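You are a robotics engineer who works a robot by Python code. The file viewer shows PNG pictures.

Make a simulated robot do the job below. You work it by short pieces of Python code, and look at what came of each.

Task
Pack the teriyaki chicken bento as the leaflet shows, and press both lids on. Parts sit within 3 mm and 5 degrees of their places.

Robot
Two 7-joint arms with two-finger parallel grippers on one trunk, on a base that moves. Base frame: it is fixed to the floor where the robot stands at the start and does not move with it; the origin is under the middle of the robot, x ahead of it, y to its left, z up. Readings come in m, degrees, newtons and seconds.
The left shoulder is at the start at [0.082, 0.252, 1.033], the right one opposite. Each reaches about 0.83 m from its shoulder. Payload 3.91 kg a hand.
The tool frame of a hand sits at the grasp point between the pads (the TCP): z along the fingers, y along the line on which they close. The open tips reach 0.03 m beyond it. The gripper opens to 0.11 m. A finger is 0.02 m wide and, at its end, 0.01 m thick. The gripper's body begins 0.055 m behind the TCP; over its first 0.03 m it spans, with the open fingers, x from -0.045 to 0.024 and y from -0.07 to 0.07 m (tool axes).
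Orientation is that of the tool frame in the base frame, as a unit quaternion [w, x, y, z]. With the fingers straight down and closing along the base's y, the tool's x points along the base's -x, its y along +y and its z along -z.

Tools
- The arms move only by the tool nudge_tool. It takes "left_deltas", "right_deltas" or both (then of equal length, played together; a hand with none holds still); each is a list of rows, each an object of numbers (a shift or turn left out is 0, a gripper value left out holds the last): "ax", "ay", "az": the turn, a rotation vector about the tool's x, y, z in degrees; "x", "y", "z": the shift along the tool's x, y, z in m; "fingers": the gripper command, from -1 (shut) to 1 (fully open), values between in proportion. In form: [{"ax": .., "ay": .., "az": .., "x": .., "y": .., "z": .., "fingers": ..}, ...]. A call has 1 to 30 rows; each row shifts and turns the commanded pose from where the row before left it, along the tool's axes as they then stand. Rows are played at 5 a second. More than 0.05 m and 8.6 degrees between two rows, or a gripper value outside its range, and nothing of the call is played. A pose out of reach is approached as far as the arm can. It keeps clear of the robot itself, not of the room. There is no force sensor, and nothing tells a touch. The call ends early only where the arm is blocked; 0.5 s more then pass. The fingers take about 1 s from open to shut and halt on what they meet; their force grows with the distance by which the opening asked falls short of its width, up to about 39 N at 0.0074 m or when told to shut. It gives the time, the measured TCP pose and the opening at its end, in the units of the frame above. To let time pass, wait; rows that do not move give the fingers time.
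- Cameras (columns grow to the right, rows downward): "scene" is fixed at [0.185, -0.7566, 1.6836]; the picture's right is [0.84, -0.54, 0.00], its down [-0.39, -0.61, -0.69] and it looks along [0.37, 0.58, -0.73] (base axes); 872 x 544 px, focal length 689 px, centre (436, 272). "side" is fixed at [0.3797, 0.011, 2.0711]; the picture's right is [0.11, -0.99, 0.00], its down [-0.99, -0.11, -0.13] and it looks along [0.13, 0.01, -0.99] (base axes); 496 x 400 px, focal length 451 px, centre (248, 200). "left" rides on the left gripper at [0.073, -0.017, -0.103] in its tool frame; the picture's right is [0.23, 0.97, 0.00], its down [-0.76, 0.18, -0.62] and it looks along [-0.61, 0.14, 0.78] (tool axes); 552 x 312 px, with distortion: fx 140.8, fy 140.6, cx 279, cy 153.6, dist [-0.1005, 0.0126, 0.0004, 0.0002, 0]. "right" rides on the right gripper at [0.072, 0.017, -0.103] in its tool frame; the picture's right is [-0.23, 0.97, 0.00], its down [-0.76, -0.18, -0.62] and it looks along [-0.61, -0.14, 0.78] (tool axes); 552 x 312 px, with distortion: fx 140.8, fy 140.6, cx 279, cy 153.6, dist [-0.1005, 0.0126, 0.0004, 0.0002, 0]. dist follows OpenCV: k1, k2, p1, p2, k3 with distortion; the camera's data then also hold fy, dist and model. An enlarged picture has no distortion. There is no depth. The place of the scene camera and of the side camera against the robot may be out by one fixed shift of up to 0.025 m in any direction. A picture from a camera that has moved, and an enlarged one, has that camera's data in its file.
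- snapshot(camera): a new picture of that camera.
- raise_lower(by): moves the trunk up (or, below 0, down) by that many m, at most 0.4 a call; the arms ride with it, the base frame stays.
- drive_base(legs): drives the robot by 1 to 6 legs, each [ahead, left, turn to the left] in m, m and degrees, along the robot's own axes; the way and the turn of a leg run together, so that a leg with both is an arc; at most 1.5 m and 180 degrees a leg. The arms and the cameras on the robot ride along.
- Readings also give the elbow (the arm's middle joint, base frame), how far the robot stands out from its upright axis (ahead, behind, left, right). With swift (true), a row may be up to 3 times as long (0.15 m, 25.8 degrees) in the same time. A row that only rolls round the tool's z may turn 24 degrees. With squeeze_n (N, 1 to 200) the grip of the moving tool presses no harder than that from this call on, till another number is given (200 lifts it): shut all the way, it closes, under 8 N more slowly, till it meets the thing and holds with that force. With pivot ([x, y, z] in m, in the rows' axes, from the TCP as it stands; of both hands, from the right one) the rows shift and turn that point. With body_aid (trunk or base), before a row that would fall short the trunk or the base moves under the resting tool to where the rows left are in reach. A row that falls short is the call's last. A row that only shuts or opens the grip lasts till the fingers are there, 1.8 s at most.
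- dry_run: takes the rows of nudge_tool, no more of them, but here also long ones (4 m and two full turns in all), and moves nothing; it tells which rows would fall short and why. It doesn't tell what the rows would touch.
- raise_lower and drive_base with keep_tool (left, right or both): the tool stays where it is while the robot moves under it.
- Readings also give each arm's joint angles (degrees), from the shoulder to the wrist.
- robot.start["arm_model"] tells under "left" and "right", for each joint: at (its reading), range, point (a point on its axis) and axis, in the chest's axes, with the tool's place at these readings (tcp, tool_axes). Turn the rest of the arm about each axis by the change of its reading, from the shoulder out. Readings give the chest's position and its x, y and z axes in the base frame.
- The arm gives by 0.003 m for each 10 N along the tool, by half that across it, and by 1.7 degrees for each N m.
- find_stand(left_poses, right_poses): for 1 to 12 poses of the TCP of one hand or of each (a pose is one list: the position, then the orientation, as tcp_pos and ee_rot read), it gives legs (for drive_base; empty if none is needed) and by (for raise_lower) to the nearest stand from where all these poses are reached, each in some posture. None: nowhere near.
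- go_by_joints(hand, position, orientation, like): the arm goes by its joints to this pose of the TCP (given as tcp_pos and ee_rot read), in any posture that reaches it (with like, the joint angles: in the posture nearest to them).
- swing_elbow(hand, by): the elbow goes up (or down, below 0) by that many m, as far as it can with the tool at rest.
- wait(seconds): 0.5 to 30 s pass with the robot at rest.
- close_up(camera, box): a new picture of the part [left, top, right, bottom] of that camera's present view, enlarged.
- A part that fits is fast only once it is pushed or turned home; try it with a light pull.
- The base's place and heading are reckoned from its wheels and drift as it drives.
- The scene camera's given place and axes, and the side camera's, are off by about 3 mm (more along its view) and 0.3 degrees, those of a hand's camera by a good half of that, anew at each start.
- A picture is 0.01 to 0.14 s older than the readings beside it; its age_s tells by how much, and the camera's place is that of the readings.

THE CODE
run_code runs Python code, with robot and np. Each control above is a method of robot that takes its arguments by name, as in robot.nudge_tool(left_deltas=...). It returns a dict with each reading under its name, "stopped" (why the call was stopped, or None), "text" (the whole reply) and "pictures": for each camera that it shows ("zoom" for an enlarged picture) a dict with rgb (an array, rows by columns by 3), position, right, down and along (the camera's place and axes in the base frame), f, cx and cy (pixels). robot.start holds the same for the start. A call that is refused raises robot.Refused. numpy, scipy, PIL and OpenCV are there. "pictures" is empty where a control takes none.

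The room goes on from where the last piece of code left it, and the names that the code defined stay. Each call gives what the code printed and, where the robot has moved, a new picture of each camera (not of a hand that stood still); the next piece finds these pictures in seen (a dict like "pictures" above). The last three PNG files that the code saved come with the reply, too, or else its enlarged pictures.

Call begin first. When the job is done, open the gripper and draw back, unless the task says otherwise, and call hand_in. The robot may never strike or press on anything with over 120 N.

Request:
begin()

```text
The code runs in /workdir/runs/start0.
time_s: 0.0
left_tcp_pos: [0.4256, 0.0794, 1.2252]
left_ee_rot: [0.001, -0.001, 1.0, 0.001]
left_opening: 0.11
left_joint angles: [169.2, 17.6, -85.5, 76.0, -49.3, 115.2, -110.3]
left_elbow: [0.3089, 0.326, 1.2682]
right_tcp_pos: [0.3072, -0.1969, 1.1034]
right_ee_rot: [-0.001, 0.0, 1.0, 0.0]
right_opening: 0.11
right_joint angles: [146.1, 44.5, -58.6, 125.1, 133.8, -115.2, 95.5]
right_elbow: [0.3106, -0.4658, 1.1443]
trunk travel left (down, up): [-0.294, 0.22]
robot x, y, heading: [0.0021, 0.0029, 0.1]
stands out: [0.472, 0.316, 0.393, 0.543]
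chest position: [0.0654, -0.0009, 1.0436]
chest axes: [[0.8298, 0.0, -0.5581], [0.0, 1.0, 0.0], [0.5581, 0.0, 0.8298]]
at 0 s; pictures: scene, right, left, side
```

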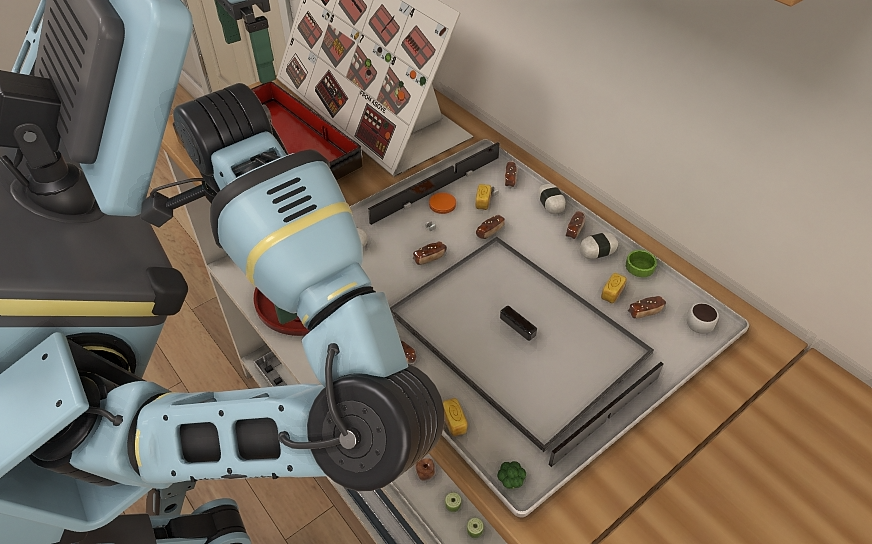

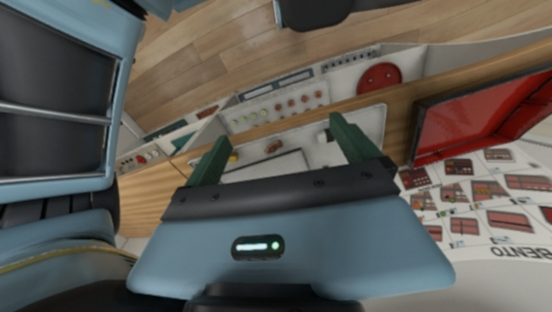

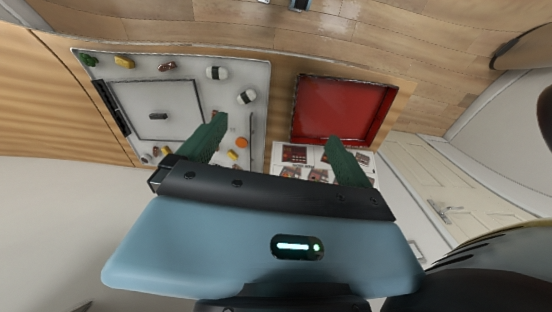

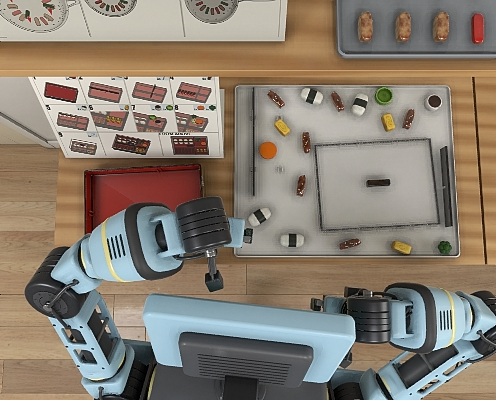

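```python
print(robot.start.keys())
print(robot.start['arm_model'])
from PIL import Image
r=robot.close_up(camera='side',box=[30,70,230,170])
Image.fromarray(r['pictures']['zoom']['rgb']).save('a.png')
print(r['pictures']['zoom']['rgb'].shape)
r=robot.close_up(camera='scene',box=[270,0,470,180])
Image.fromarray(r['pictures']['zoom']['rgb']).save('b.png')
r=robot.close_up(camera='side',box=[225,75,475,265])
Image.fromarray(r['pictures']['zoom']['rgb']).save('c.png')
print(r['text'])
```

```text
dict_keys(['stopped', 'text', 'time_s', 'left_tcp_pos', 'left_ee_rot', 'left_opening', 'left_joint angles', 'left_elbow', 'right_tcp_pos', 'right_ee_rot', 'right_opening', 'right_joint angles', 'right_elbow', 'trunk travel left (down, up)', 'robot x, y, heading', 'stands out', 'chest position', 'chest axes', 'pictures', 'arm_model'])
{'left': {'at': [169.24, 17.61, -85.5, 75.95, -49.26, 115.16, -110.29], 'range': [[-66.0, 170.0], [-23.0, 147.0], [-147.0, 147.0], [2.0, 144.0], [-164.0, 164.0], [-115.0, 115.0], [-172.0, 172.0]], 'point': [[0.02, 0.182, 0.0], [0.02, 0.252, 0.0], [0.0378, 0.2822, 0.0935], [0.0786, 0.3242, 0.321], [0.0862, 0.2565, 0.3979], [0.091, 0.0793, 0.5084], [0.1218, 0.0793, 0.4629]], 'axis': [[0.0, -1.0, 0.0], [-0.9824, 0.0, 0.1867], [-0.1779, -0.3026, -0.9364], [0.9838, -0.0747, -0.1628], [-0.0231, 0.8483, -0.529], [0.7767, 0.3483, 0.5248], [-0.5599, 0.0002, 0.8286]], 'slides': [False, False, False, False, False, False, False], 'tcp': [0.1974, 0.0793, 0.351], 'tool_axes': [[-0.8286, -0.0016, -0.5599], [-0.0012, 1.0, -0.001], [0.5599, -0.0002, -0.8286]]}, 'right': {'at': [146.08, 44.5, -58.6, 125.07, 133.82, -115.16, 95.51], 'range': [[-66.0, 170.0], [-23.0, 147.0], [-147.0, 147.0], [2.0, 144.0], [-164.0, 164.0], [-115.0, 115.0], [-172.0, 172.0]], 'point': [[0.02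, -0.182, 0.0], [0.02, -0.252, 0.0], [0.0597, -0.322, 0.0591], [0.1495, -0.467, 0.2206], [0.1272, -0.3852, 0.2786], [0.0626, -0.1969, 0.3421], [0.0933, -0.1969, 0.2965]], 'axis': [[0.0, -1.0, 0.0], [0.8298, 0.0, -0.5581], [0.398, -0.7009, 0.5918], [-0.9121, -0.3716, 0.1734], [-0.3093, 0.901, 0.3042], [0.8258, 0.0958, 0.5558], [0.5583, -0.0002, -0.8296]], 'slides': [False, False, False, False, False, False, False], 'tcp': [0.1687, -0.197, 0.1845], 'tool_axes': [[-0.8296, 0.0003, -0.5583], [0.0003, 1.0, 0.0], [0.5583, -0.0002, -0.8296]]}}
(400, 496, 3)
1.98 times; it has an f, cx and cy of its own
at 0 s; pictures: a.png, b.png, c.png
```

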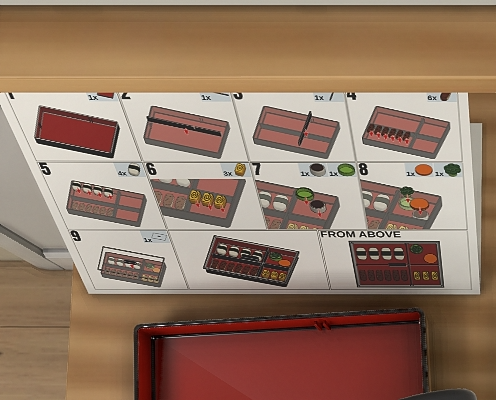

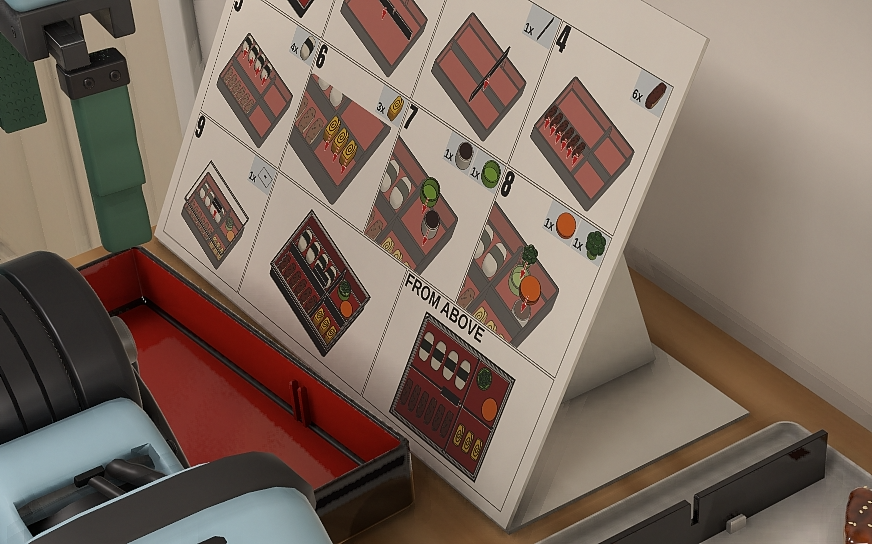

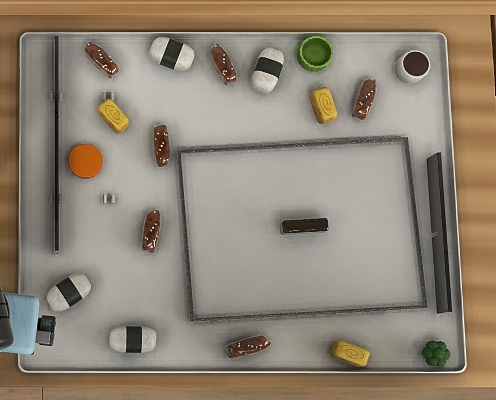

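```python
def cu(cam,box,name=None):
    r=robot.close_up(camera=cam,box=[int(v) for v in box])
    p=r['pictures']['zoom']
    if name: Image.fromarray(p['rgb']).save(name)
    return p
p=cu('scene',[340,80,420,170],'a.png')
p=cu('scene',[350,30,440,120],'b.png')
p=cu('scene',[280,0,380,120],'c.png')
```

```text
at 0 s; pictures: a.png, b.png, c.png
```

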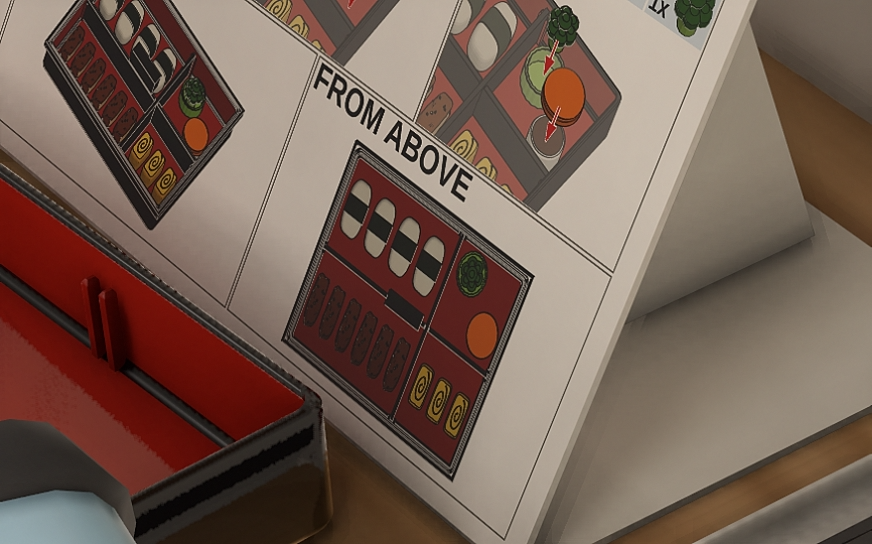

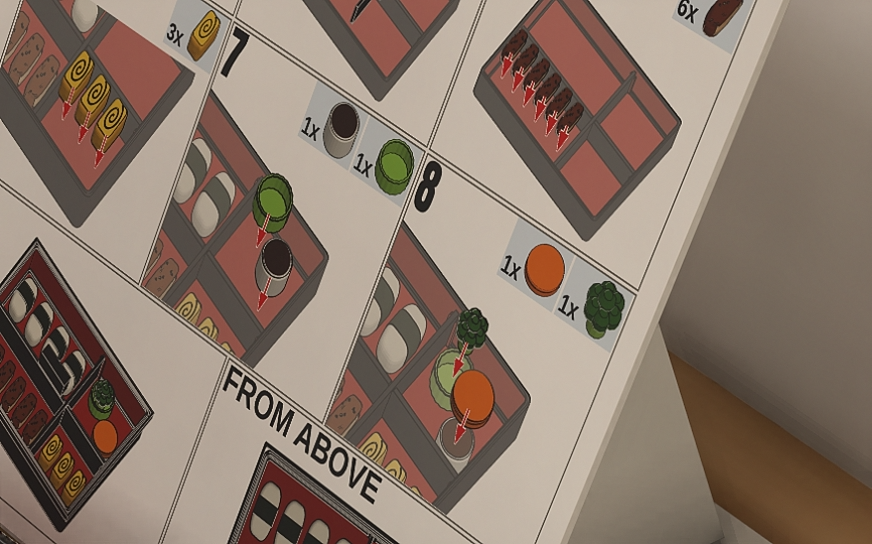

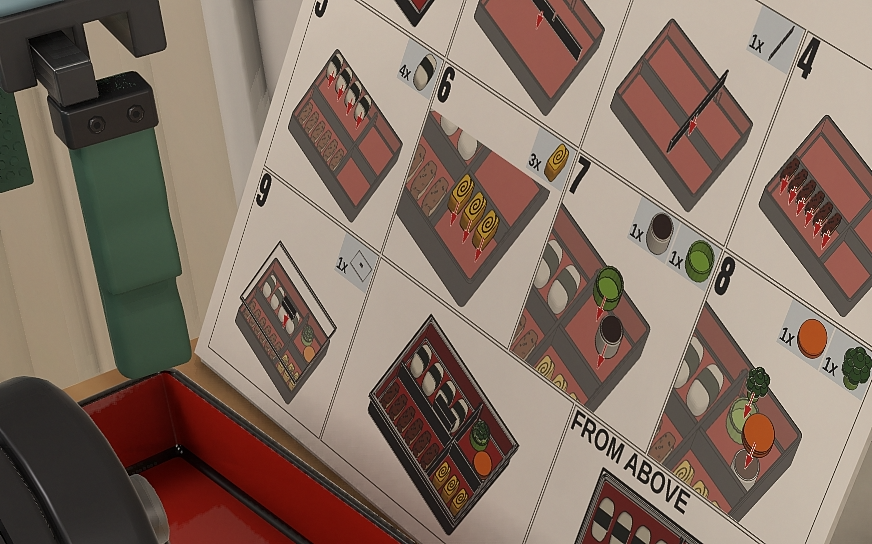

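```python
p=cu('side',[140,95,222,160],'a.png')
p=cu('side',[40,70,140,160],'b.png')
p=cu('side',[110,70,222,135],'c.png')
```

```text
at 0 s; pictures: a.png, b.png, c.png
```

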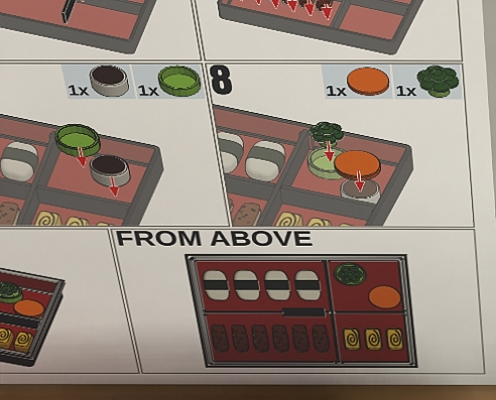

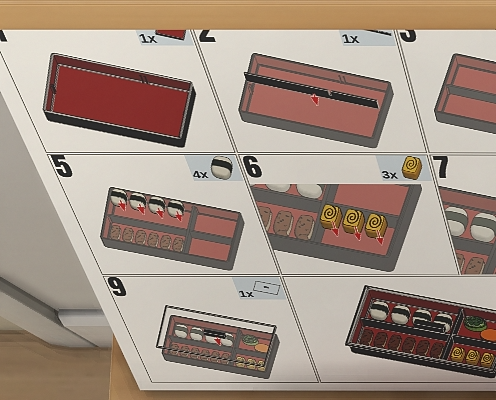

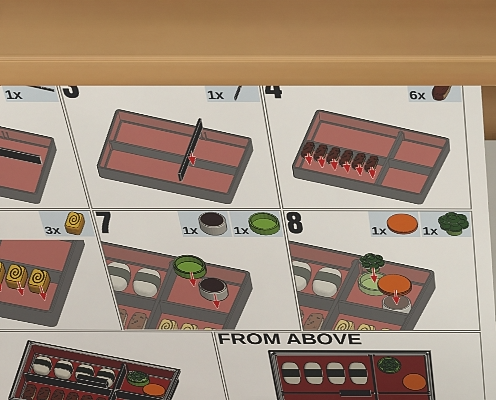

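```python
import cv2
from scipy.spatial.transform import Rotation as Rot
np.set_printoptions(precision=4,suppress=True,linewidth=160)
def ray(p,u,v):
    if 'dist' in p and p['dist'] is not None:
        K=np.array([[p['f'],0,p['cx']],[0,p.get('fy',p['f']),p['cy']],[0,0,1.]])
        xy=cv2.undistortPointsIter(np.array([[[u,v]]],float),K,np.array(p['dist'],float),None,None,(3,100,1e-9))[0,0]
    else:
        xy=((u-p['cx'])/p['f'],(v-p['cy'])/p['f'])
    d=np.array(p['right'])*xy[0]+np.array(p['down'])*xy[1]+np.array(p['along'])
    return np.array(p['position'],float),d/np.linalg.norm(d)
def onz(p,u,v,z):
    o,d=ray(p,u,v); return o+d*(z-o[2])/d[2]
def proj(p,X):
    X=np.atleast_2d(np.array(X,float))-np.array(p['position'])
    c=np.stack([X@np.array(p['right']),X@np.array(p['down']),X@np.array(p['along'])],1)
    x=c[:,0]/c[:,2]; y=c[:,1]/c[:,2]
    if 'dist' in p and p['dist'] is not None:
        k1,k2,p1,p2,k3=p['dist']; r2=x*x+y*y; g=1+k1*r2+k2*r2**2+k3*r2**3
        x,y=x*g+2*p1*x*y+p2*(r2+2*x*x), y*g+p1*(r2+2*y*y)+2*p2*x*y
    return np.squeeze(np.stack([x*p['f']+p['cx'],y*p.get('fy',p['f'])+p['cy']],1))
def tri(obs):
    A=np.zeros((3,3));b=np.zeros(3);rs=[]
    for p,u,v in obs:
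        o,d=ray(p,u,v);M=np.eye(3)-np.outer(d,d);A+=M;b+=M@o;rs.append((o,M))
    X=np.linalg.solve(A,b)
    return X,[round(float(np.linalg.norm(M@(X-o))),4) for o,M in rs]
S=robot.start['pictures']
for k,v in S.items(): print(k,{a:b for a,b in v.items() if a!='rgb'})
print(tri([(S['scene'],443,202),(S['side'],267,150)]))
print(tri([(S['scene'],704,313),(S['side'],434,101)]))
print(tri([(S['scene'],641,262),(S['side'],384,95)]))
print(tri([(S['scene'],522,515),(S['side'],460,256)]))
print(tri([(S['scene'],748,325),(S['side'],449,86)]))
```

```text
scene {'position': array([ 0.185 , -0.7566,  1.6836]), 'right': array([ 0.8429, -0.5381,  0.    ]), 'down': array([-0.392 , -0.614 , -0.6851]), 'along': array([ 0.3687,  0.5774, -0.7285]), 'f': 689.1, 'cx': 436.0, 'cy': 272.0, 'age_s': 0.059}
right {'position': array([ 0.2356, -0.1802,  1.206 ]), 'right': array([ 0.2274,  0.9738, -0.0009]), 'down': array([ 0.7616, -0.1772,  0.6234]), 'along': array([ 0.6069, -0.1424, -0.782 ]), 'f': 140.8, 'cx': 279.0, 'cy': 153.6, 'fy': 140.6, 'dist': array([-0.1005,  0.0126,  0.0004,  0.0002,  0.    ]), 'model': 'radial', 'age_s': 0.037}
left {'position': array([0.3507, 0.0622, 1.3279]), 'right': array([-0.2281,  0.9737, -0.0013]), 'down': array([0.7592, 0.1786, 0.6258]), 'along': array([ 0.6096,  0.1417, -0.78  ]), 'f': 140.8, 'cx': 279.0, 'cy': 153.6, 'fy': 140.6, 'dist': array([-0.1005,  0.0126,  0.0004,  0.0002,  0.    ]), 'model': 'radial', 'age_s': 0.057}
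side {'position': array([0.3797, 0.011 , 2.0711]), 'right': array([ 0.1101, -0.9939,  0.    ]), 'down': array([-0.9852, -0.1092, -0.1322]), 'along': array([ 0.1314,  0.0146, -0.9912]), 'f': 450.6, 'cx': 248.0, 'cy': 200.0, 'age_s': 0.091}
(array([ 0.6746, -0.008 ,  0.9062]), [0.0023, 0.0023])
(array([ 0.847 , -0.4307,  0.9274]), [0.0002, 0.0002])
(array([ 0.8534, -0.3014,  0.916 ]), [0.0005, 0.0005])
(array([ 0.4499, -0.5241,  0.9162]), [0.0006, 0.0006])
(array([ 0.8987, -0.4737,  0.9114]), [0.0015, 0.0015])
at 0 s; pictures: none, as the robot has not moved
```

```python
ST={k:v for k,v in robot.start.items()}
def upd(r):
    for k,v in r.items():
        if k not in('pictures','text','stopped'): ST[k]=v
    if r.get('stopped'): print('STOPPED:',r['stopped'])
    return r
def q2R(q): return Rot.from_quat([q[1],q[2],q[3],q[0]])
def R2q(R): 
    q=R.as_quat(); return [float(q[3]),float(q[0]),float(q[1]),float(q[2])]
def pose(h): return np.array(ST[h+'_tcp_pos'],float),q2R(ST[h+'_ee_rot'])
R0=Rot.from_matrix(np.array([[-1,0,0],[0,1,0],[0,0,-1.]]))
def Rd(yaw,tilt=0,roll=0):
    # fingers down, yaw about base z; tilt about the tool's y (closing axis); roll about tool x
    return Rot.from_euler('z',yaw,degrees=True)*R0*Rot.from_euler('y',tilt,degrees=True)*Rot.from_euler('x',roll,degrees=True)
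def mkrows(p0,Ra,p1,Rb,step=0.04,astep=7.5,n=None):
    rv=(Ra.inv()*Rb).as_rotvec()
    if n is None: n=max(1,int(np.ceil(max(np.linalg.norm(p1-p0)/step,np.degrees(np.linalg.norm(rv))/astep))))
    rows=[];R=Ra
    for i in range(n):
        d=R.inv().apply((p1-p0)/n); a=np.degrees(rv/n)
        rows.append(dict(x=float(d[0]),y=float(d[1]),z=float(d[2]),ax=float(a[0]),ay=float(a[1]),az=float(a[2])))
        R=R*Rot.from_rotvec(rv/n)
    return rows
def pathrows(h,wps,step=0.04,astep=7.5):
    p,R=pose(h);rows=[]
    for w in wps:
        p1=np.array(w[0],float);R1=w[1] if w[1] is not None else R
        rows+=mkrows(p,R,p1,R1,step,astep);p,R=p1,R1
    return rows
def dry(h,wps):
    rows=pathrows(h,wps,step=0.3,astep=45)
    r=robot.dry_run(**{h+'_deltas':rows}); print(r['text']); return r
def play(h,rows,**kw):
    r=None
    for i in range(0,len(rows),30):
        r=upd(robot.nudge_tool(**{h+'_deltas':rows[i:i+30]},**kw))
        if r.get('stopped'): break
    return r
def mv(h,p,R=None,step=0.04,astep=7.5,fix=0,quiet=False,**kw):
    p=np.array(p,float)
    if R is None: R=pose(h)[1]
    r=play(h,pathrows(h,[(p,R)],step,astep),**kw)
    for i in range(fix):
        if r.get('stopped'): break
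        pp,RR=pose(h)
        if np.linalg.norm(pp-p)<0.0004 and (RR.inv()*R).magnitude()<0.004: break
        r=play(h,pathrows(h,[(p,R)],step,astep))
    pp,RR=pose(h)
    if not quiet: print(h,'at',pp,'err mm',np.round((pp-p)*1000,1),'ang',np.round(np.degrees((R.inv()*RR).as_rotvec()),1),'open',ST[h+'_opening'])
    return r
def show():
    for k in ['left_tcp_pos','left_ee_rot','left_opening','left_joint angles','left_elbow','right_tcp_pos','right_ee_rot','right_opening','right_joint angles','right_elbow','trunk travel left (down, up)','robot x, y, heading','stands out','chest position']: print(k,ST[k])
r=dry('left',[((0.30,0.55,1.2),Rd(0))])
r=dry('left',[((0.35,0.30,1.2),Rd(0))])
r=dry('right',[((0.30,-0.55,1.15),Rd(0))])
print(r.keys())
for y in (0.4,0.1):
  for P in ([0.87,-0.43,0.92],[0.55,0.3,0.92]):
    pass
r=robot.find_stand(right_poses=[[0.85,-0.43,0.92]+R2q(Rd(0)),[0.6,0.25,0.93]+R2q(Rd(0))]);print(r['text'])
r=robot.find_stand(right_poses=[[0.85,-0.43,0.92]+R2q(Rd(0))]);print(r['text'])
r=robot.find_stand(right_poses=[[0.85,-0.0,0.92]+R2q(Rd(0)),[0.6,0.4,0.93]+R2q(Rd(0))]);print(r['text'])
r=robot.find_stand(left_poses=[[0.85,-0.0,0.92]+R2q(Rd(0)),[0.6,0.4,0.93]+R2q(Rd(0))]);print(r['text'])
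```

```text
left hand would fall short: row 1, 2 (row 1: joint 1, 6 at its end (1 is at the shoulder); short by 0.208 m and 0.0 degrees; another posture of the arm reaches the last pose; with body_aid the robot looks for a place from which the rows are in reach)
left hand would fall short: row 1 (row 1: joint 1, 6 at its end (1 is at the shoulder); short by 0.188 m and 0.0 degrees; another posture of the arm reaches the last pose; with body_aid the robot looks for a place from which the rows are in reach)
right hand would fall short: row 1, 2 (row 1: joint 1, 6 at its end (1 is at the shoulder); short by 0.078 m and 0.0 degrees; another posture of the arm reaches the last pose; with body_aid the robot looks for a place from which the rows are in reach)
dict_keys(['stopped', 'text', 'right hand would fall short', 'pictures'])
legs: [[0.075, -0.15, 0.0], [0.0, 0.0, 60.0]]
by: 0.0
legs: [[0.075, -0.3, 0.0], [0.0, 0.0, 60.0]]
by: 0.0
legs: [[0.075, 0.075, 0.0], [0.0, 0.0, 60.0]]
by: 0.0
legs: [[0.075, 0.0, 0.0], [0.0, 0.0, -60.0]]
by: 0.0
at 0 s; pictures: scene, side
```

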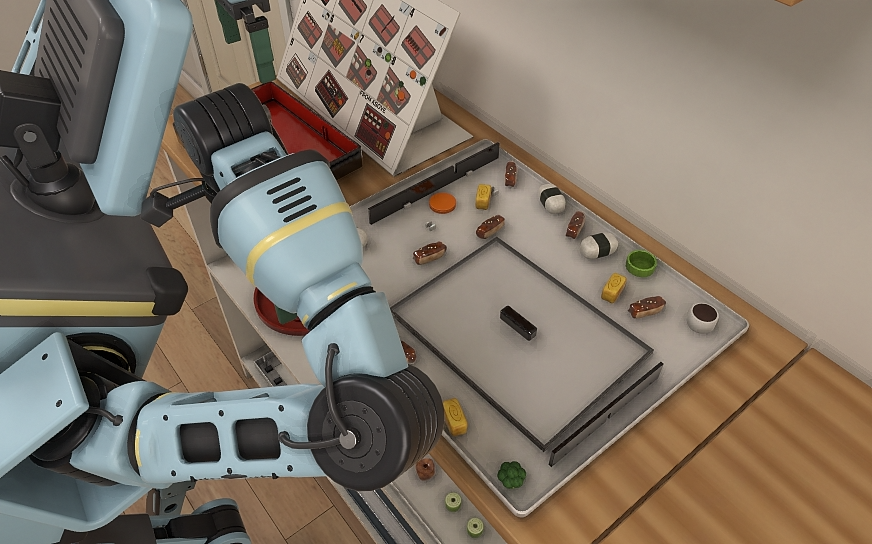

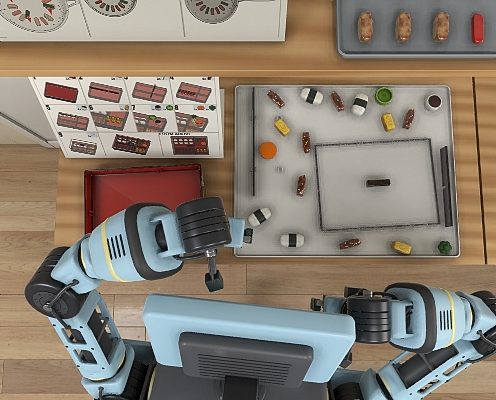

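```python
AM=robot.start['arm_model']
def chest():
    return np.array(ST['chest position'],float),np.array(ST['chest axes'],float).T
def fk(h,q,ch=None,full=False):
    m=AM[h];cp,cR=ch if ch is not None else chest()
    R=np.eye(3);t=np.zeros(3);pts=[];axs=[]
    for i in range(7):
        a=np.array(m['axis'][i]);a=a/np.linalg.norm(a);P=np.array(m['point'][i])
        pts.append(cp+cR@(R@P+t));axs.append(cR@R@a)
        Ri=Rot.from_rotvec(a*np.radians(q[i]-m['at'][i])).as_matrix()
        t=R@(P-Ri@P)+t;R=R@Ri
    p=cp+cR@(R@np.array(m['tcp'])+t);RR=cR@R@np.array(m['tool_axes']).T
    if full: return p,RR,np.array(pts),np.array(axs)
    return p,RR
for h in('left','right'):
    p,RR,pts,axs=fk(h,ST[h+'_joint angles'],full=True);print(p,RR,pts,sep='\n')
from scipy.optimize import least_squares
def ik(h,p,R,q0,ch=None,wq=0.0005,margin=4):
    rg=np.array(AM[h]['range']);lo=rg[:,0]+margin;hi=rg[:,1]-margin
    q0=np.clip(np.array(q0,float),lo+.01,hi-.01);Rm=R.as_matrix()
    def f(q):
        pp,RR=fk(h,q,ch)
        return np.r_[(pp-p)*10,Rot.from_matrix(Rm.T@RR).as_rotvec()*2,wq*np.radians(q-q0)]
    s=least_squares(f,q0,bounds=(lo,hi),max_nfev=60)
    return s.x,np.linalg.norm(s.fun[:3])/10,np.degrees(np.linalg.norm(s.fun[3:6])/2)
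p=cu('scene',[700,0,872,110],'a.png')
p=cu('left',[0,150,276,312],'b.png')
p=cu('right',[276,50,552,312],'c.png')
```

```text
[0.4251 0.0785 1.2243]
[[-1.0001 -0.001   0.0019]
 [-0.001   1.      0.0014]
 [-0.0019  0.0015 -1.0001]]
[[0.082  0.1811 1.0324]
 [0.082  0.2511 1.0324]
 [0.149  0.2813 1.1   ]
 [0.3099 0.3232 1.2659]
 [0.3592 0.2555 1.3254]
 [0.4247 0.0781 1.4143]
 [0.4249 0.0782 1.3593]]
[ 0.3083 -0.198   1.1025]
[[-1.     -0.0001  0.0012]
 [-0.0001  1.     -0.0012]
 [-0.0012 -0.0012 -1.    ]]
[[ 0.082  -0.1829  1.0324]
 [ 0.082  -0.2529  1.0324]
 [ 0.1479 -0.3229  1.0593]
 [ 0.3125 -0.4679  1.1433]
 [ 0.3263 -0.3861  1.2039]
 [ 0.3081 -0.1977  1.2925]
 [ 0.3081 -0.1978  1.2375]]
at 0 s; pictures: a.png, b.png, c.png
```

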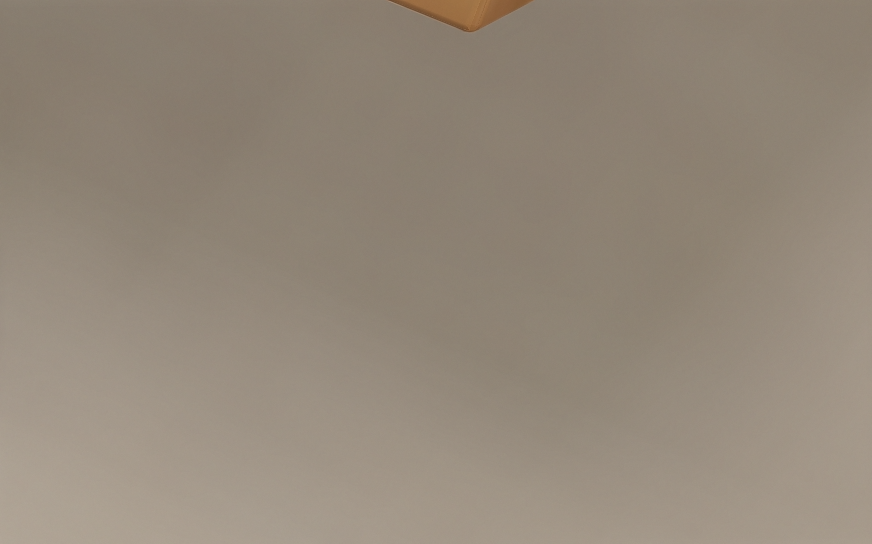

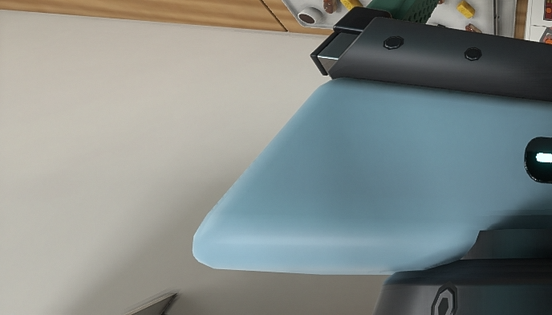

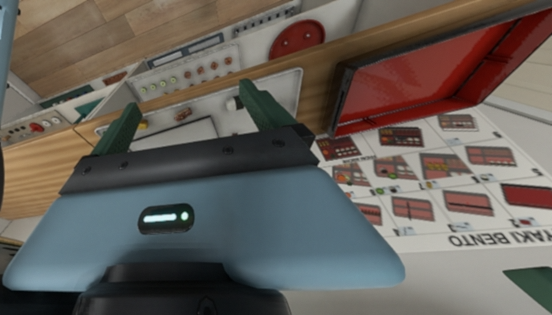

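```python
o,d=ray(S['left'],89,296);print(o,d,[o+d*(x-o[0])/d[0] for x in (0.9,0.95,1.0)])
# wall foot
print(onz(S['scene'],810,345,0.9),onz(S['scene'],500,130,0.9))
print('counter front',onz(S['side'],300,265,0.9),onz(S['side'],60,262,0.9))
print('box',[onz(S['side'],u,v,0.94) for u,v in[(84,171),(202,163),(85,232)]])
print('leaf',[onz(S['side'],u,v,0.9) for u,v in[(65,158),(223,158)]])
for P in ([0.55,0.3,0.95],[0.6,0.3,0.95],[0.65,0.1,0.95],[0.7,0.0,0.95]):
  for yaw in (0,90,-90,180):
    q,e,a=ik('left',np.array(P),Rd(yaw),ST['left_joint angles']);print(P,yaw,np.round(q),round(e,3),round(a,1))
```

```text
[0.3507 0.0622 1.3279] [ 0.8376 -0.5463  0.0046] [array([ 0.9   , -0.2961,  1.3309]), array([ 0.95  , -0.3287,  1.3312]), array([ 1.    , -0.3613,  1.3315])]
[ 0.9525 -0.5411  0.9   ] [0.8891 0.1159 0.9   ]
counter front [ 0.382  -0.1233  0.9   ] [0.3216 0.4916 0.9   ]
box [array([0.5578, 0.4523, 0.94  ]), array([0.6117, 0.1553, 0.94  ]), array([0.4041, 0.4252, 0.94  ])]
leaf [array([0.5933, 0.5236, 0.9   ]), array([0.6395, 0.1066, 0.9   ])]
[0.55, 0.3, 0.95] 0 [ 146.   50. -102.   93.  -76.   93. -137.] 0.0 0.0
[0.55, 0.3, 0.95] 90 [ 146.   50. -103.   93.  -76.   93.  -47.] 0.0 0.0
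[0.55, 0.3, 0.95] -90 [ 166.   44. -132.  123. -100.   68. -168.] 0.071 37.7
[0.55, 0.3, 0.95] 180 [ 150.   49. -109.   93.  -73.   90.   42.] 0.0 0.0
[0.6, 0.3, 0.95] 0 [ 141.   43.  -99.   79.  -78.   95. -144.] 0.0 0.0
[0.6, 0.3, 0.95] 90 [ 143.   43. -103.   79.  -76.   93.  -54.] 0.0 0.0
[0.6, 0.3, 0.95] -90 [ 166.   38. -140.  116. -105.   57. -168.] 0.073 40.7
[0.6, 0.3, 0.95] 180 [ 149.   41. -112.   79.  -71.   89.   34.] 0.0 0.0
[0.65, 0.1, 0.95] 0 [ 139.   11.  -99.   54.  -75.   94. -138.] 0.0 0.0
[0.65, 0.1, 0.95] 90 [ 140.   11. -103.   54.  -71.   92.  -48.] 0.0 0.0
[0.65, 0.1, 0.95] -90 [ 162.   15. -132.  100.  -90.   50. -168.] 0.056 36.7
[0.65, 0.1, 0.95] 180 [ 149.    7. -123.   54.  -52.   83.   37.] 0.0 0.0
[0.7, 0.0, 0.95] 0 [ 134.  -17.  -92.   11.  -84.   94. -152.] 0.017 4.7
[0.7, 0.0, 0.95] 90 [134. -17. -94.  11. -81.  94. -62.] 0.017 4.7
[0.7, 0.0, 0.95] -90 [ 152.    6. -121.   83.  -90.   55. -168.] 0.065 39.7
[0.7, 0.0, 0.95] 180 [ 136.  -17. -111.   11.  -64.   92.   27.] 0.017 4.7
at 0 s; pictures: none, as the robot has not moved
```

```python
r=upd(robot.raise_lower(by=0.12));print(r['text'])
```

```text
time_s: 2.1
left_tcp_pos: [0.4249, 0.0794, 1.3448]
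left_ee_rot: [-0.001, 0.0, 1.0, 0.002]
left_opening: 0.11
left_joint angles: [161.2, 15.6, -88.7, 70.5, -50.1, 115.4, -115.2]
left_elbow: [0.29, 0.3095, 1.383]
right_tcp_pos: [0.3083, -0.1971, 1.2219]
right_ee_rot: [-0.001, 0.0, 1.0, 0.0]
right_opening: 0.11
right_joint angles: [138.7, 44.6, -62.1, 121.7, 131.0, -115.2, 90.9]
right_elbow: [0.29, -0.4704, 1.2642]
trunk travel left (down, up): [-0.414, 0.1]
robot x, y, heading: [0.0022, 0.0029, 0.1]
stands out: [0.475, 0.285, 0.38, 0.542]
chest position: [0.0423, -0.0008, 1.1591]
chest axes: [[0.9024, 0.0001, -0.4308], [0.0, 1.0, 0.0002], [0.4308, -0.0002, 0.9024]]
at 2 s; pictures: scene, right, left, side
```

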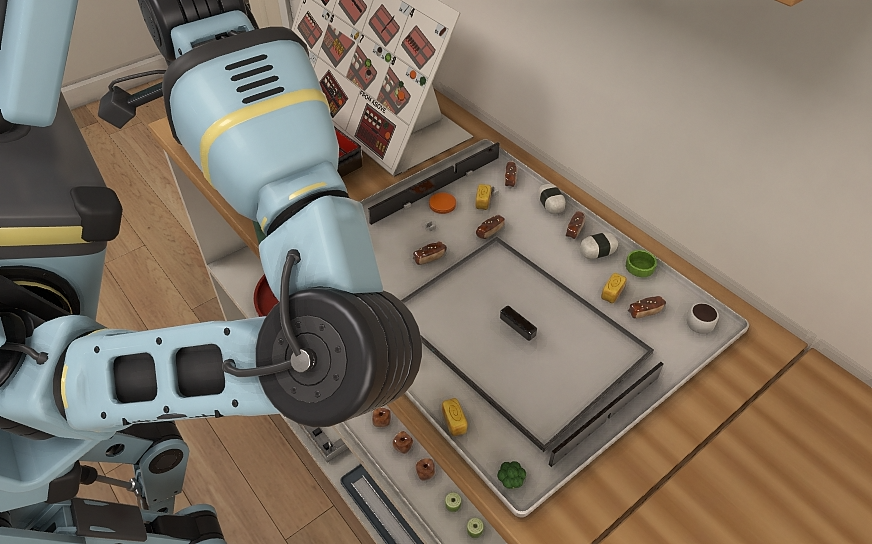

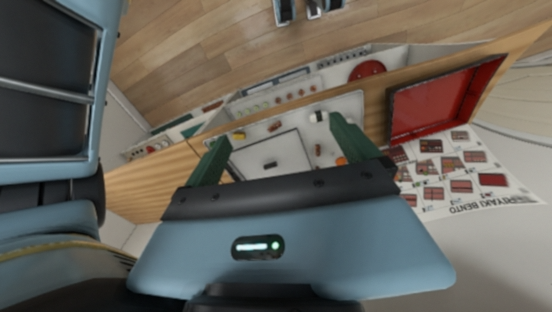

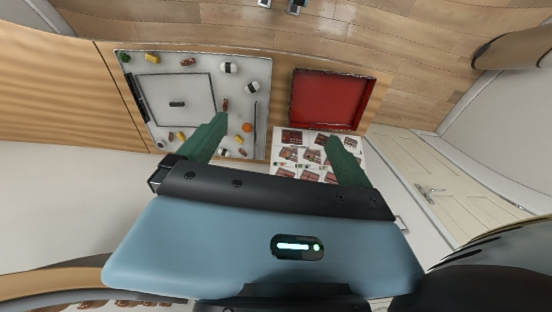

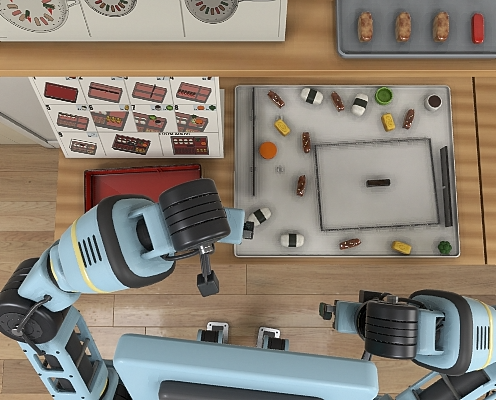

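```python
YAW0=-6.3
wps=[((0.42,0.10,1.15),Rd(0)),((0.45,0.2,1.10),Rd(YAW0,-25))]
print(Rd(0,-25).apply([0,0,1]),Rd(0,25).apply([0,0,1]))
dry('left',wps)
# leaflet corners
print(tri([(S['scene'],395,175),(S['side'],223,158)]))
```

```text
[ 0.4226  0.     -0.9063] [-0.4226  0.     -0.9063]
every row is in reach
(array([0.6432, 0.1052, 0.9014]), [0.0042, 0.0042])
at 2 s; pictures: scene, side
```

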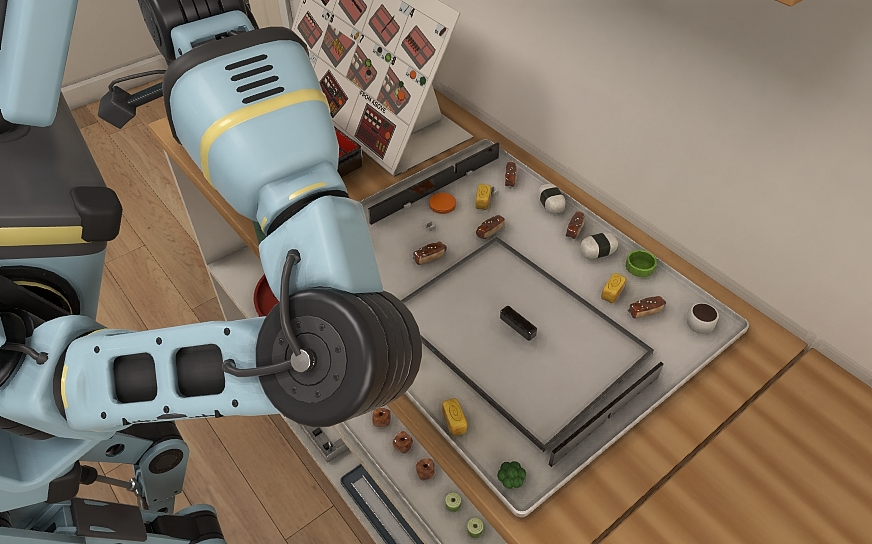

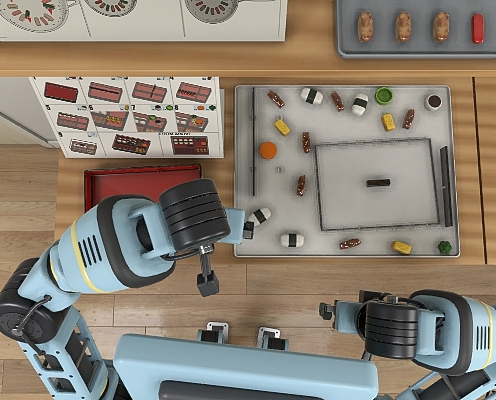

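```python
mv('left',(0.42,0.10,1.15),Rd(0))
r=mv('left',(0.50,0.2,1.08),Rd(YAW0,-35))
show()
```

```text
left at [0.421  0.0977 1.151 ] err mm [ 1.  -2.3  1. ] ang [ 0.5 -0.2 -0.1] open 0.11
left at [0.5002 0.1988 1.0782] err mm [ 0.2 -1.2 -1.8] ang [-0.1  0.  -0. ] open 0.11
left_tcp_pos [0.5002, 0.1988, 1.0782]
left_ee_rot [0.3, 0.052, 0.952, -0.016]
left_opening 0.11
left_joint angles [141.1, 51.5, -104.1, 126.3, -106.6, 73.1, -107.8]
left_elbow [0.2704, 0.4949, 1.2483]
right_tcp_pos [0.3079, -0.1982, 1.223]
right_ee_rot [0.0, 0.0, 1.0, 0.001]
right_opening 0.11
right_joint angles [138.3, 44.7, -62.3, 122.0, 130.7, -115.0, 90.8]
right_elbow [0.2896, -0.4681, 1.2666]
trunk travel left (down, up) [-0.414, 0.1]
robot x, y, heading [0.0021, 0.0029, 0.1]
stands out [0.531, 0.285, 0.564, 0.542]
chest position [0.042, 0.0001, 1.1618]
at 5 s; pictures: scene, left, side
```

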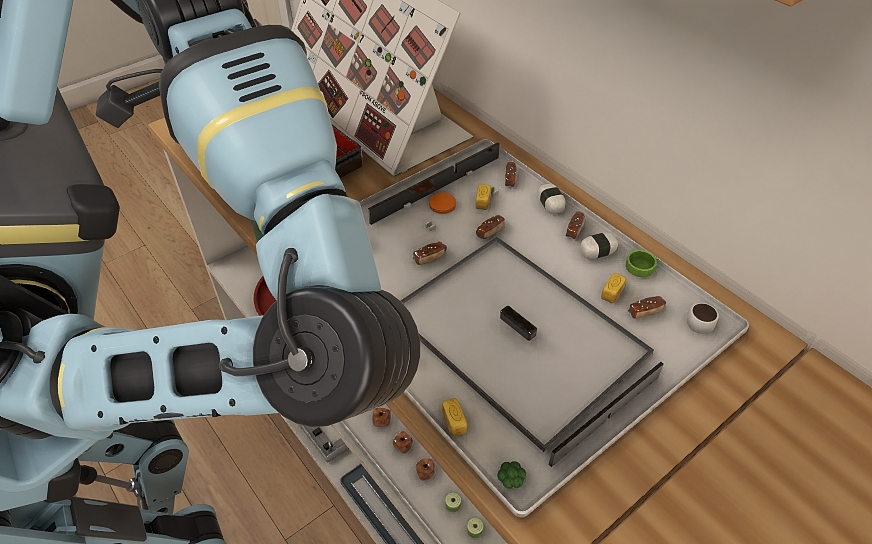

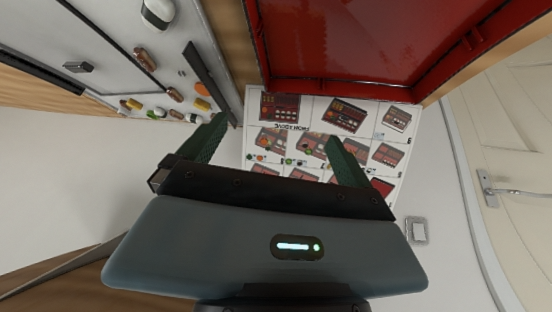

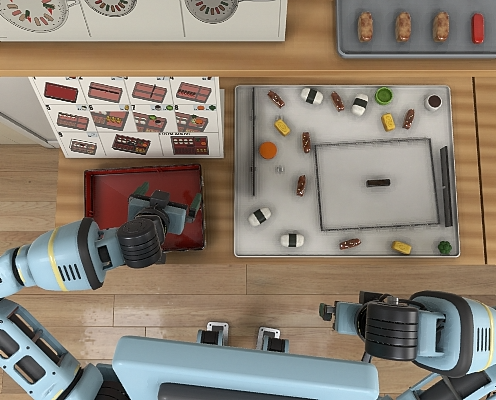

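```python
r=mv('left',(0.585,0.185,1.025),Rd(YAW0,-35),step=0.025)
p=robot.snapshot(camera='left')['pictures']['left']
print(proj(p,[0.655,0.18,0.955]))
L1=cu('left',[225,75,345,160],'a.png')
print({a:b for a,b in L1.items() if a!='rgb'})
```

```text
left at [0.5838 0.1882 1.0263] err mm [-1.2  3.2  1.3] ang [ 0.  -0.1 -0.1] open 0.11
[275.3749 118.3626]
{'position': array([0.4631, 0.1848, 1.0693]), 'right': array([-0.0812,  0.9883, -0.1287]), 'down': array([0.2834, 0.1468, 0.9477]), 'along': array([ 0.9556,  0.0406, -0.292 ]), 'f': 492.3, 'cx': 252.9, 'cy': 291.5, 'age_s': 0.028}
at 7 s; pictures: scene, left, side, a.png
```

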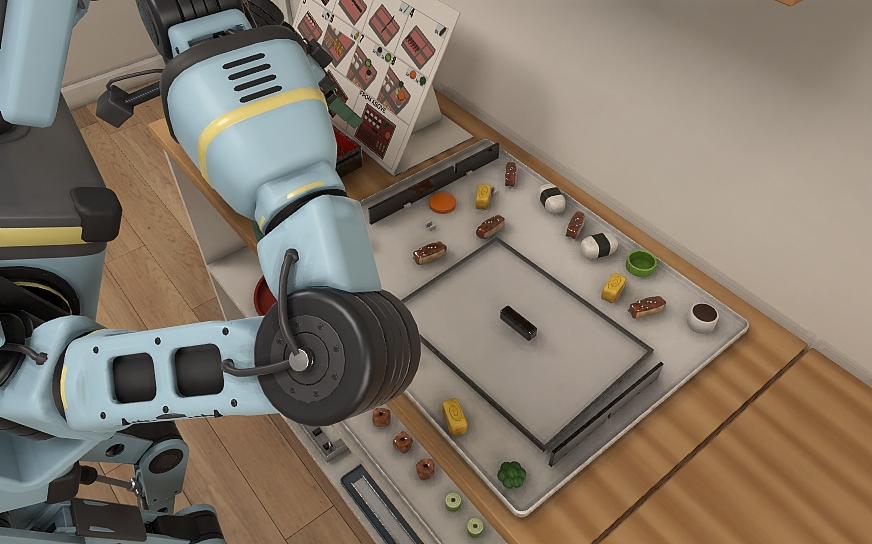

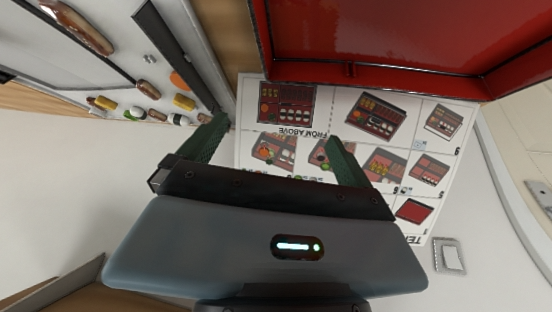

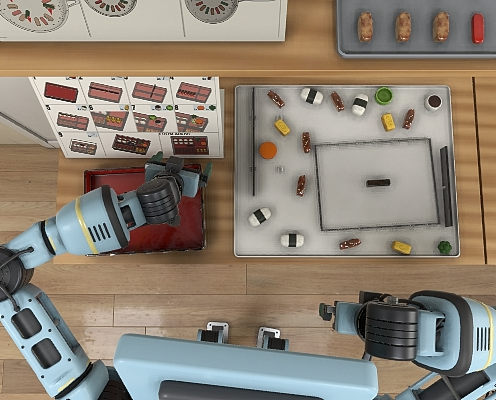

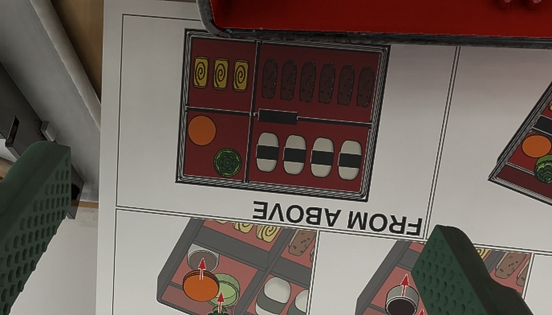

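```python
def cu_avg(cam,box,n=4):
    ps=[cu(cam,box) for i in range(n)]
    p=dict(ps[0]);p['rgb']=np.mean([q['rgb'].astype(float) for q in ps],0).round().astype(np.uint8);return p
def save(img,name,s=1):
    im=Image.fromarray(np.ascontiguousarray(img))
    if s!=1: im=im.resize((int(im.width*s),int(im.height*s)),Image.BICUBIC)
    im.save(name)
L2=cu_avg('left',[246,80,326,130])
print({a:b for a,b in L2.items() if a!='rgb'},L2['rgb'].shape)
save(L2['rgb'],'a.png',2.5)
```

```text
{'position': array([0.4631, 0.1848, 1.0693]), 'right': array([-0.0812,  0.9883, -0.1287]), 'down': array([0.2834, 0.1468, 0.9477]), 'along': array([ 0.9556,  0.0406, -0.292 ]), 'f': 834.5, 'cx': 232.1, 'cy': 454.8, 'age_s': 0.028} (315, 552, 3)
at 7 s; pictures: a.png
```

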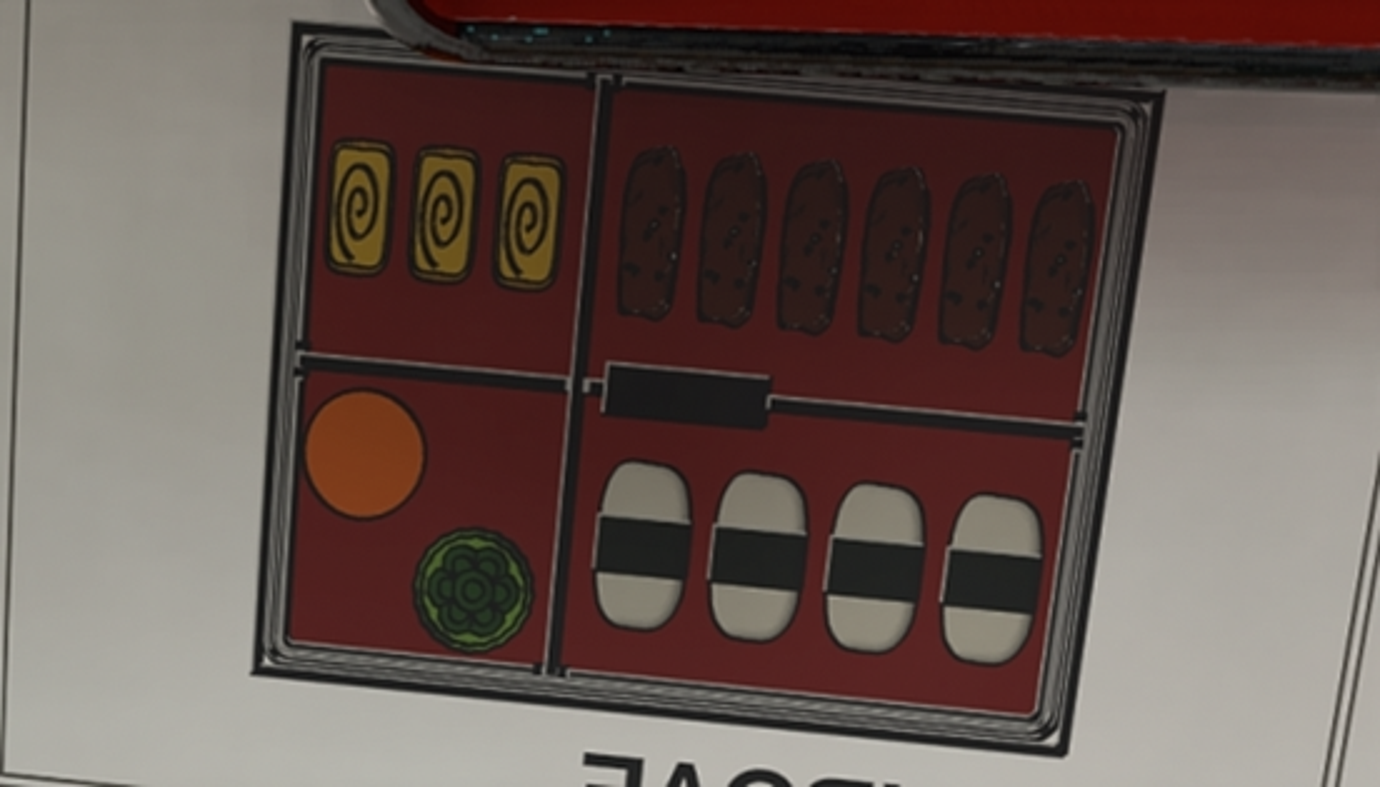

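```python
r=mv('left',(0.605,0.185,1.045),Rd(YAW0,-25),step=0.015)
p=robot.snapshot(camera='left')['pictures']['left']
c=proj(p,[0.66,0.182,0.945]);print(c)
L3=cu_avg('left',[c[0]-43,c[1]-27,c[0]+43,c[1]+27],6)
save(L3['rgb'],'a.png',2.5)
```

```text
left at [0.6052 0.1864 1.0441] err mm [ 0.2  1.4 -0.9] ang [-0.1  0.4  0.1] open 0.11
[278.0999 109.519 ]
at 8 s; pictures: scene, left, side, a.png
```

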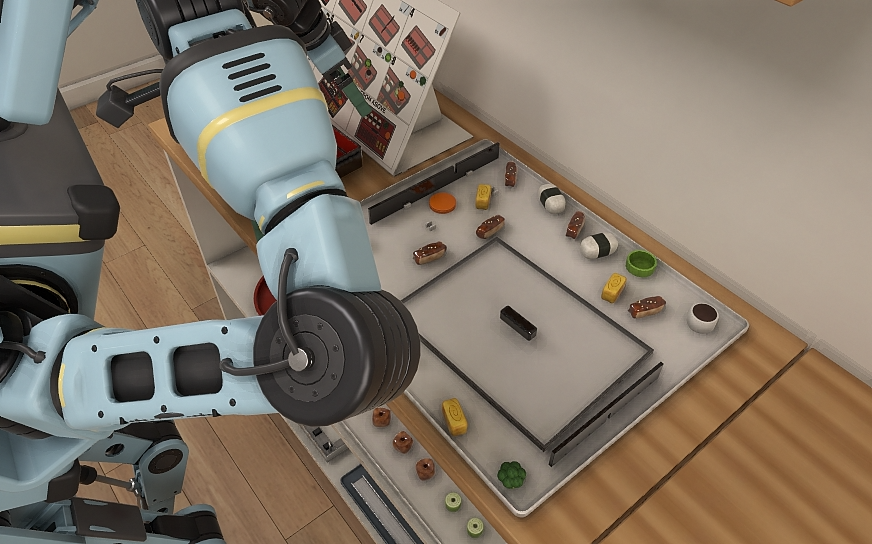

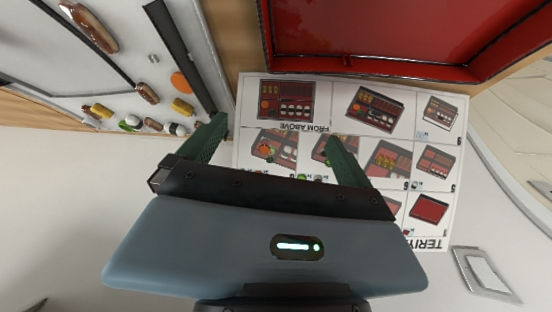

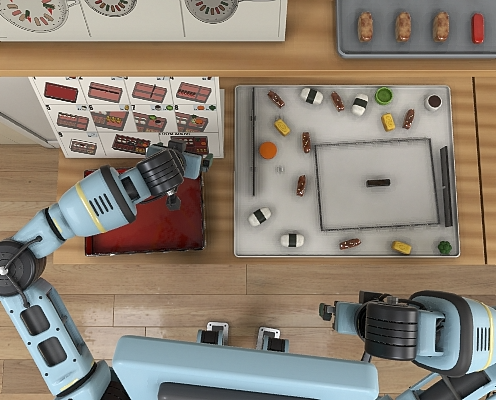

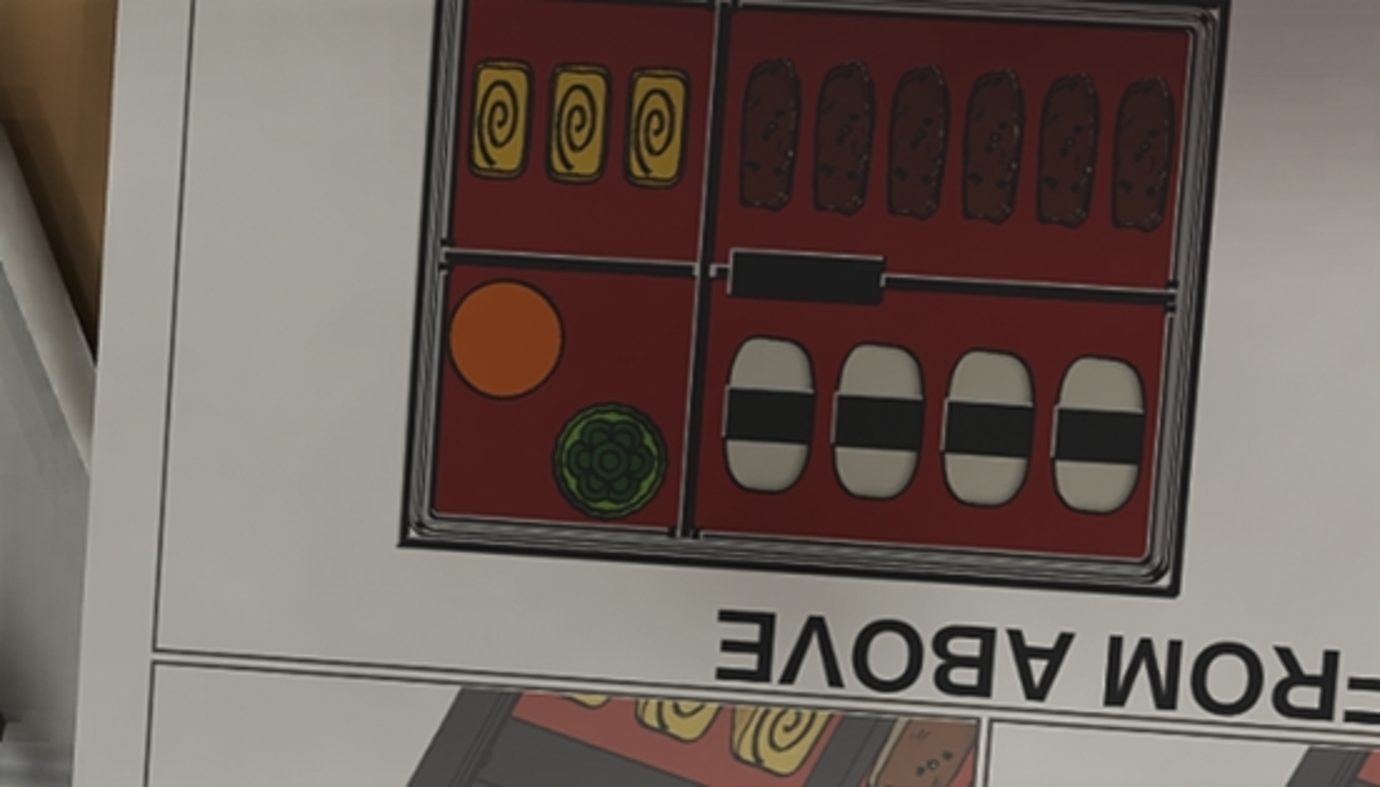

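```python
L3=cu_avg('left',[243,74,329,128],6)
save(L3['rgb'],'a.png',2.5)
L4=cu_avg('left',[325,75,475,160],2);save(L4['rgb'][::-1,::-1],'b.png',2)
L5=cu_avg('left',[235,120,345,182],2);save(L5['rgb'][::-1,::-1],'c.png',2)
```

```text
at 8 s; pictures: a.png, b.png, c.png
```

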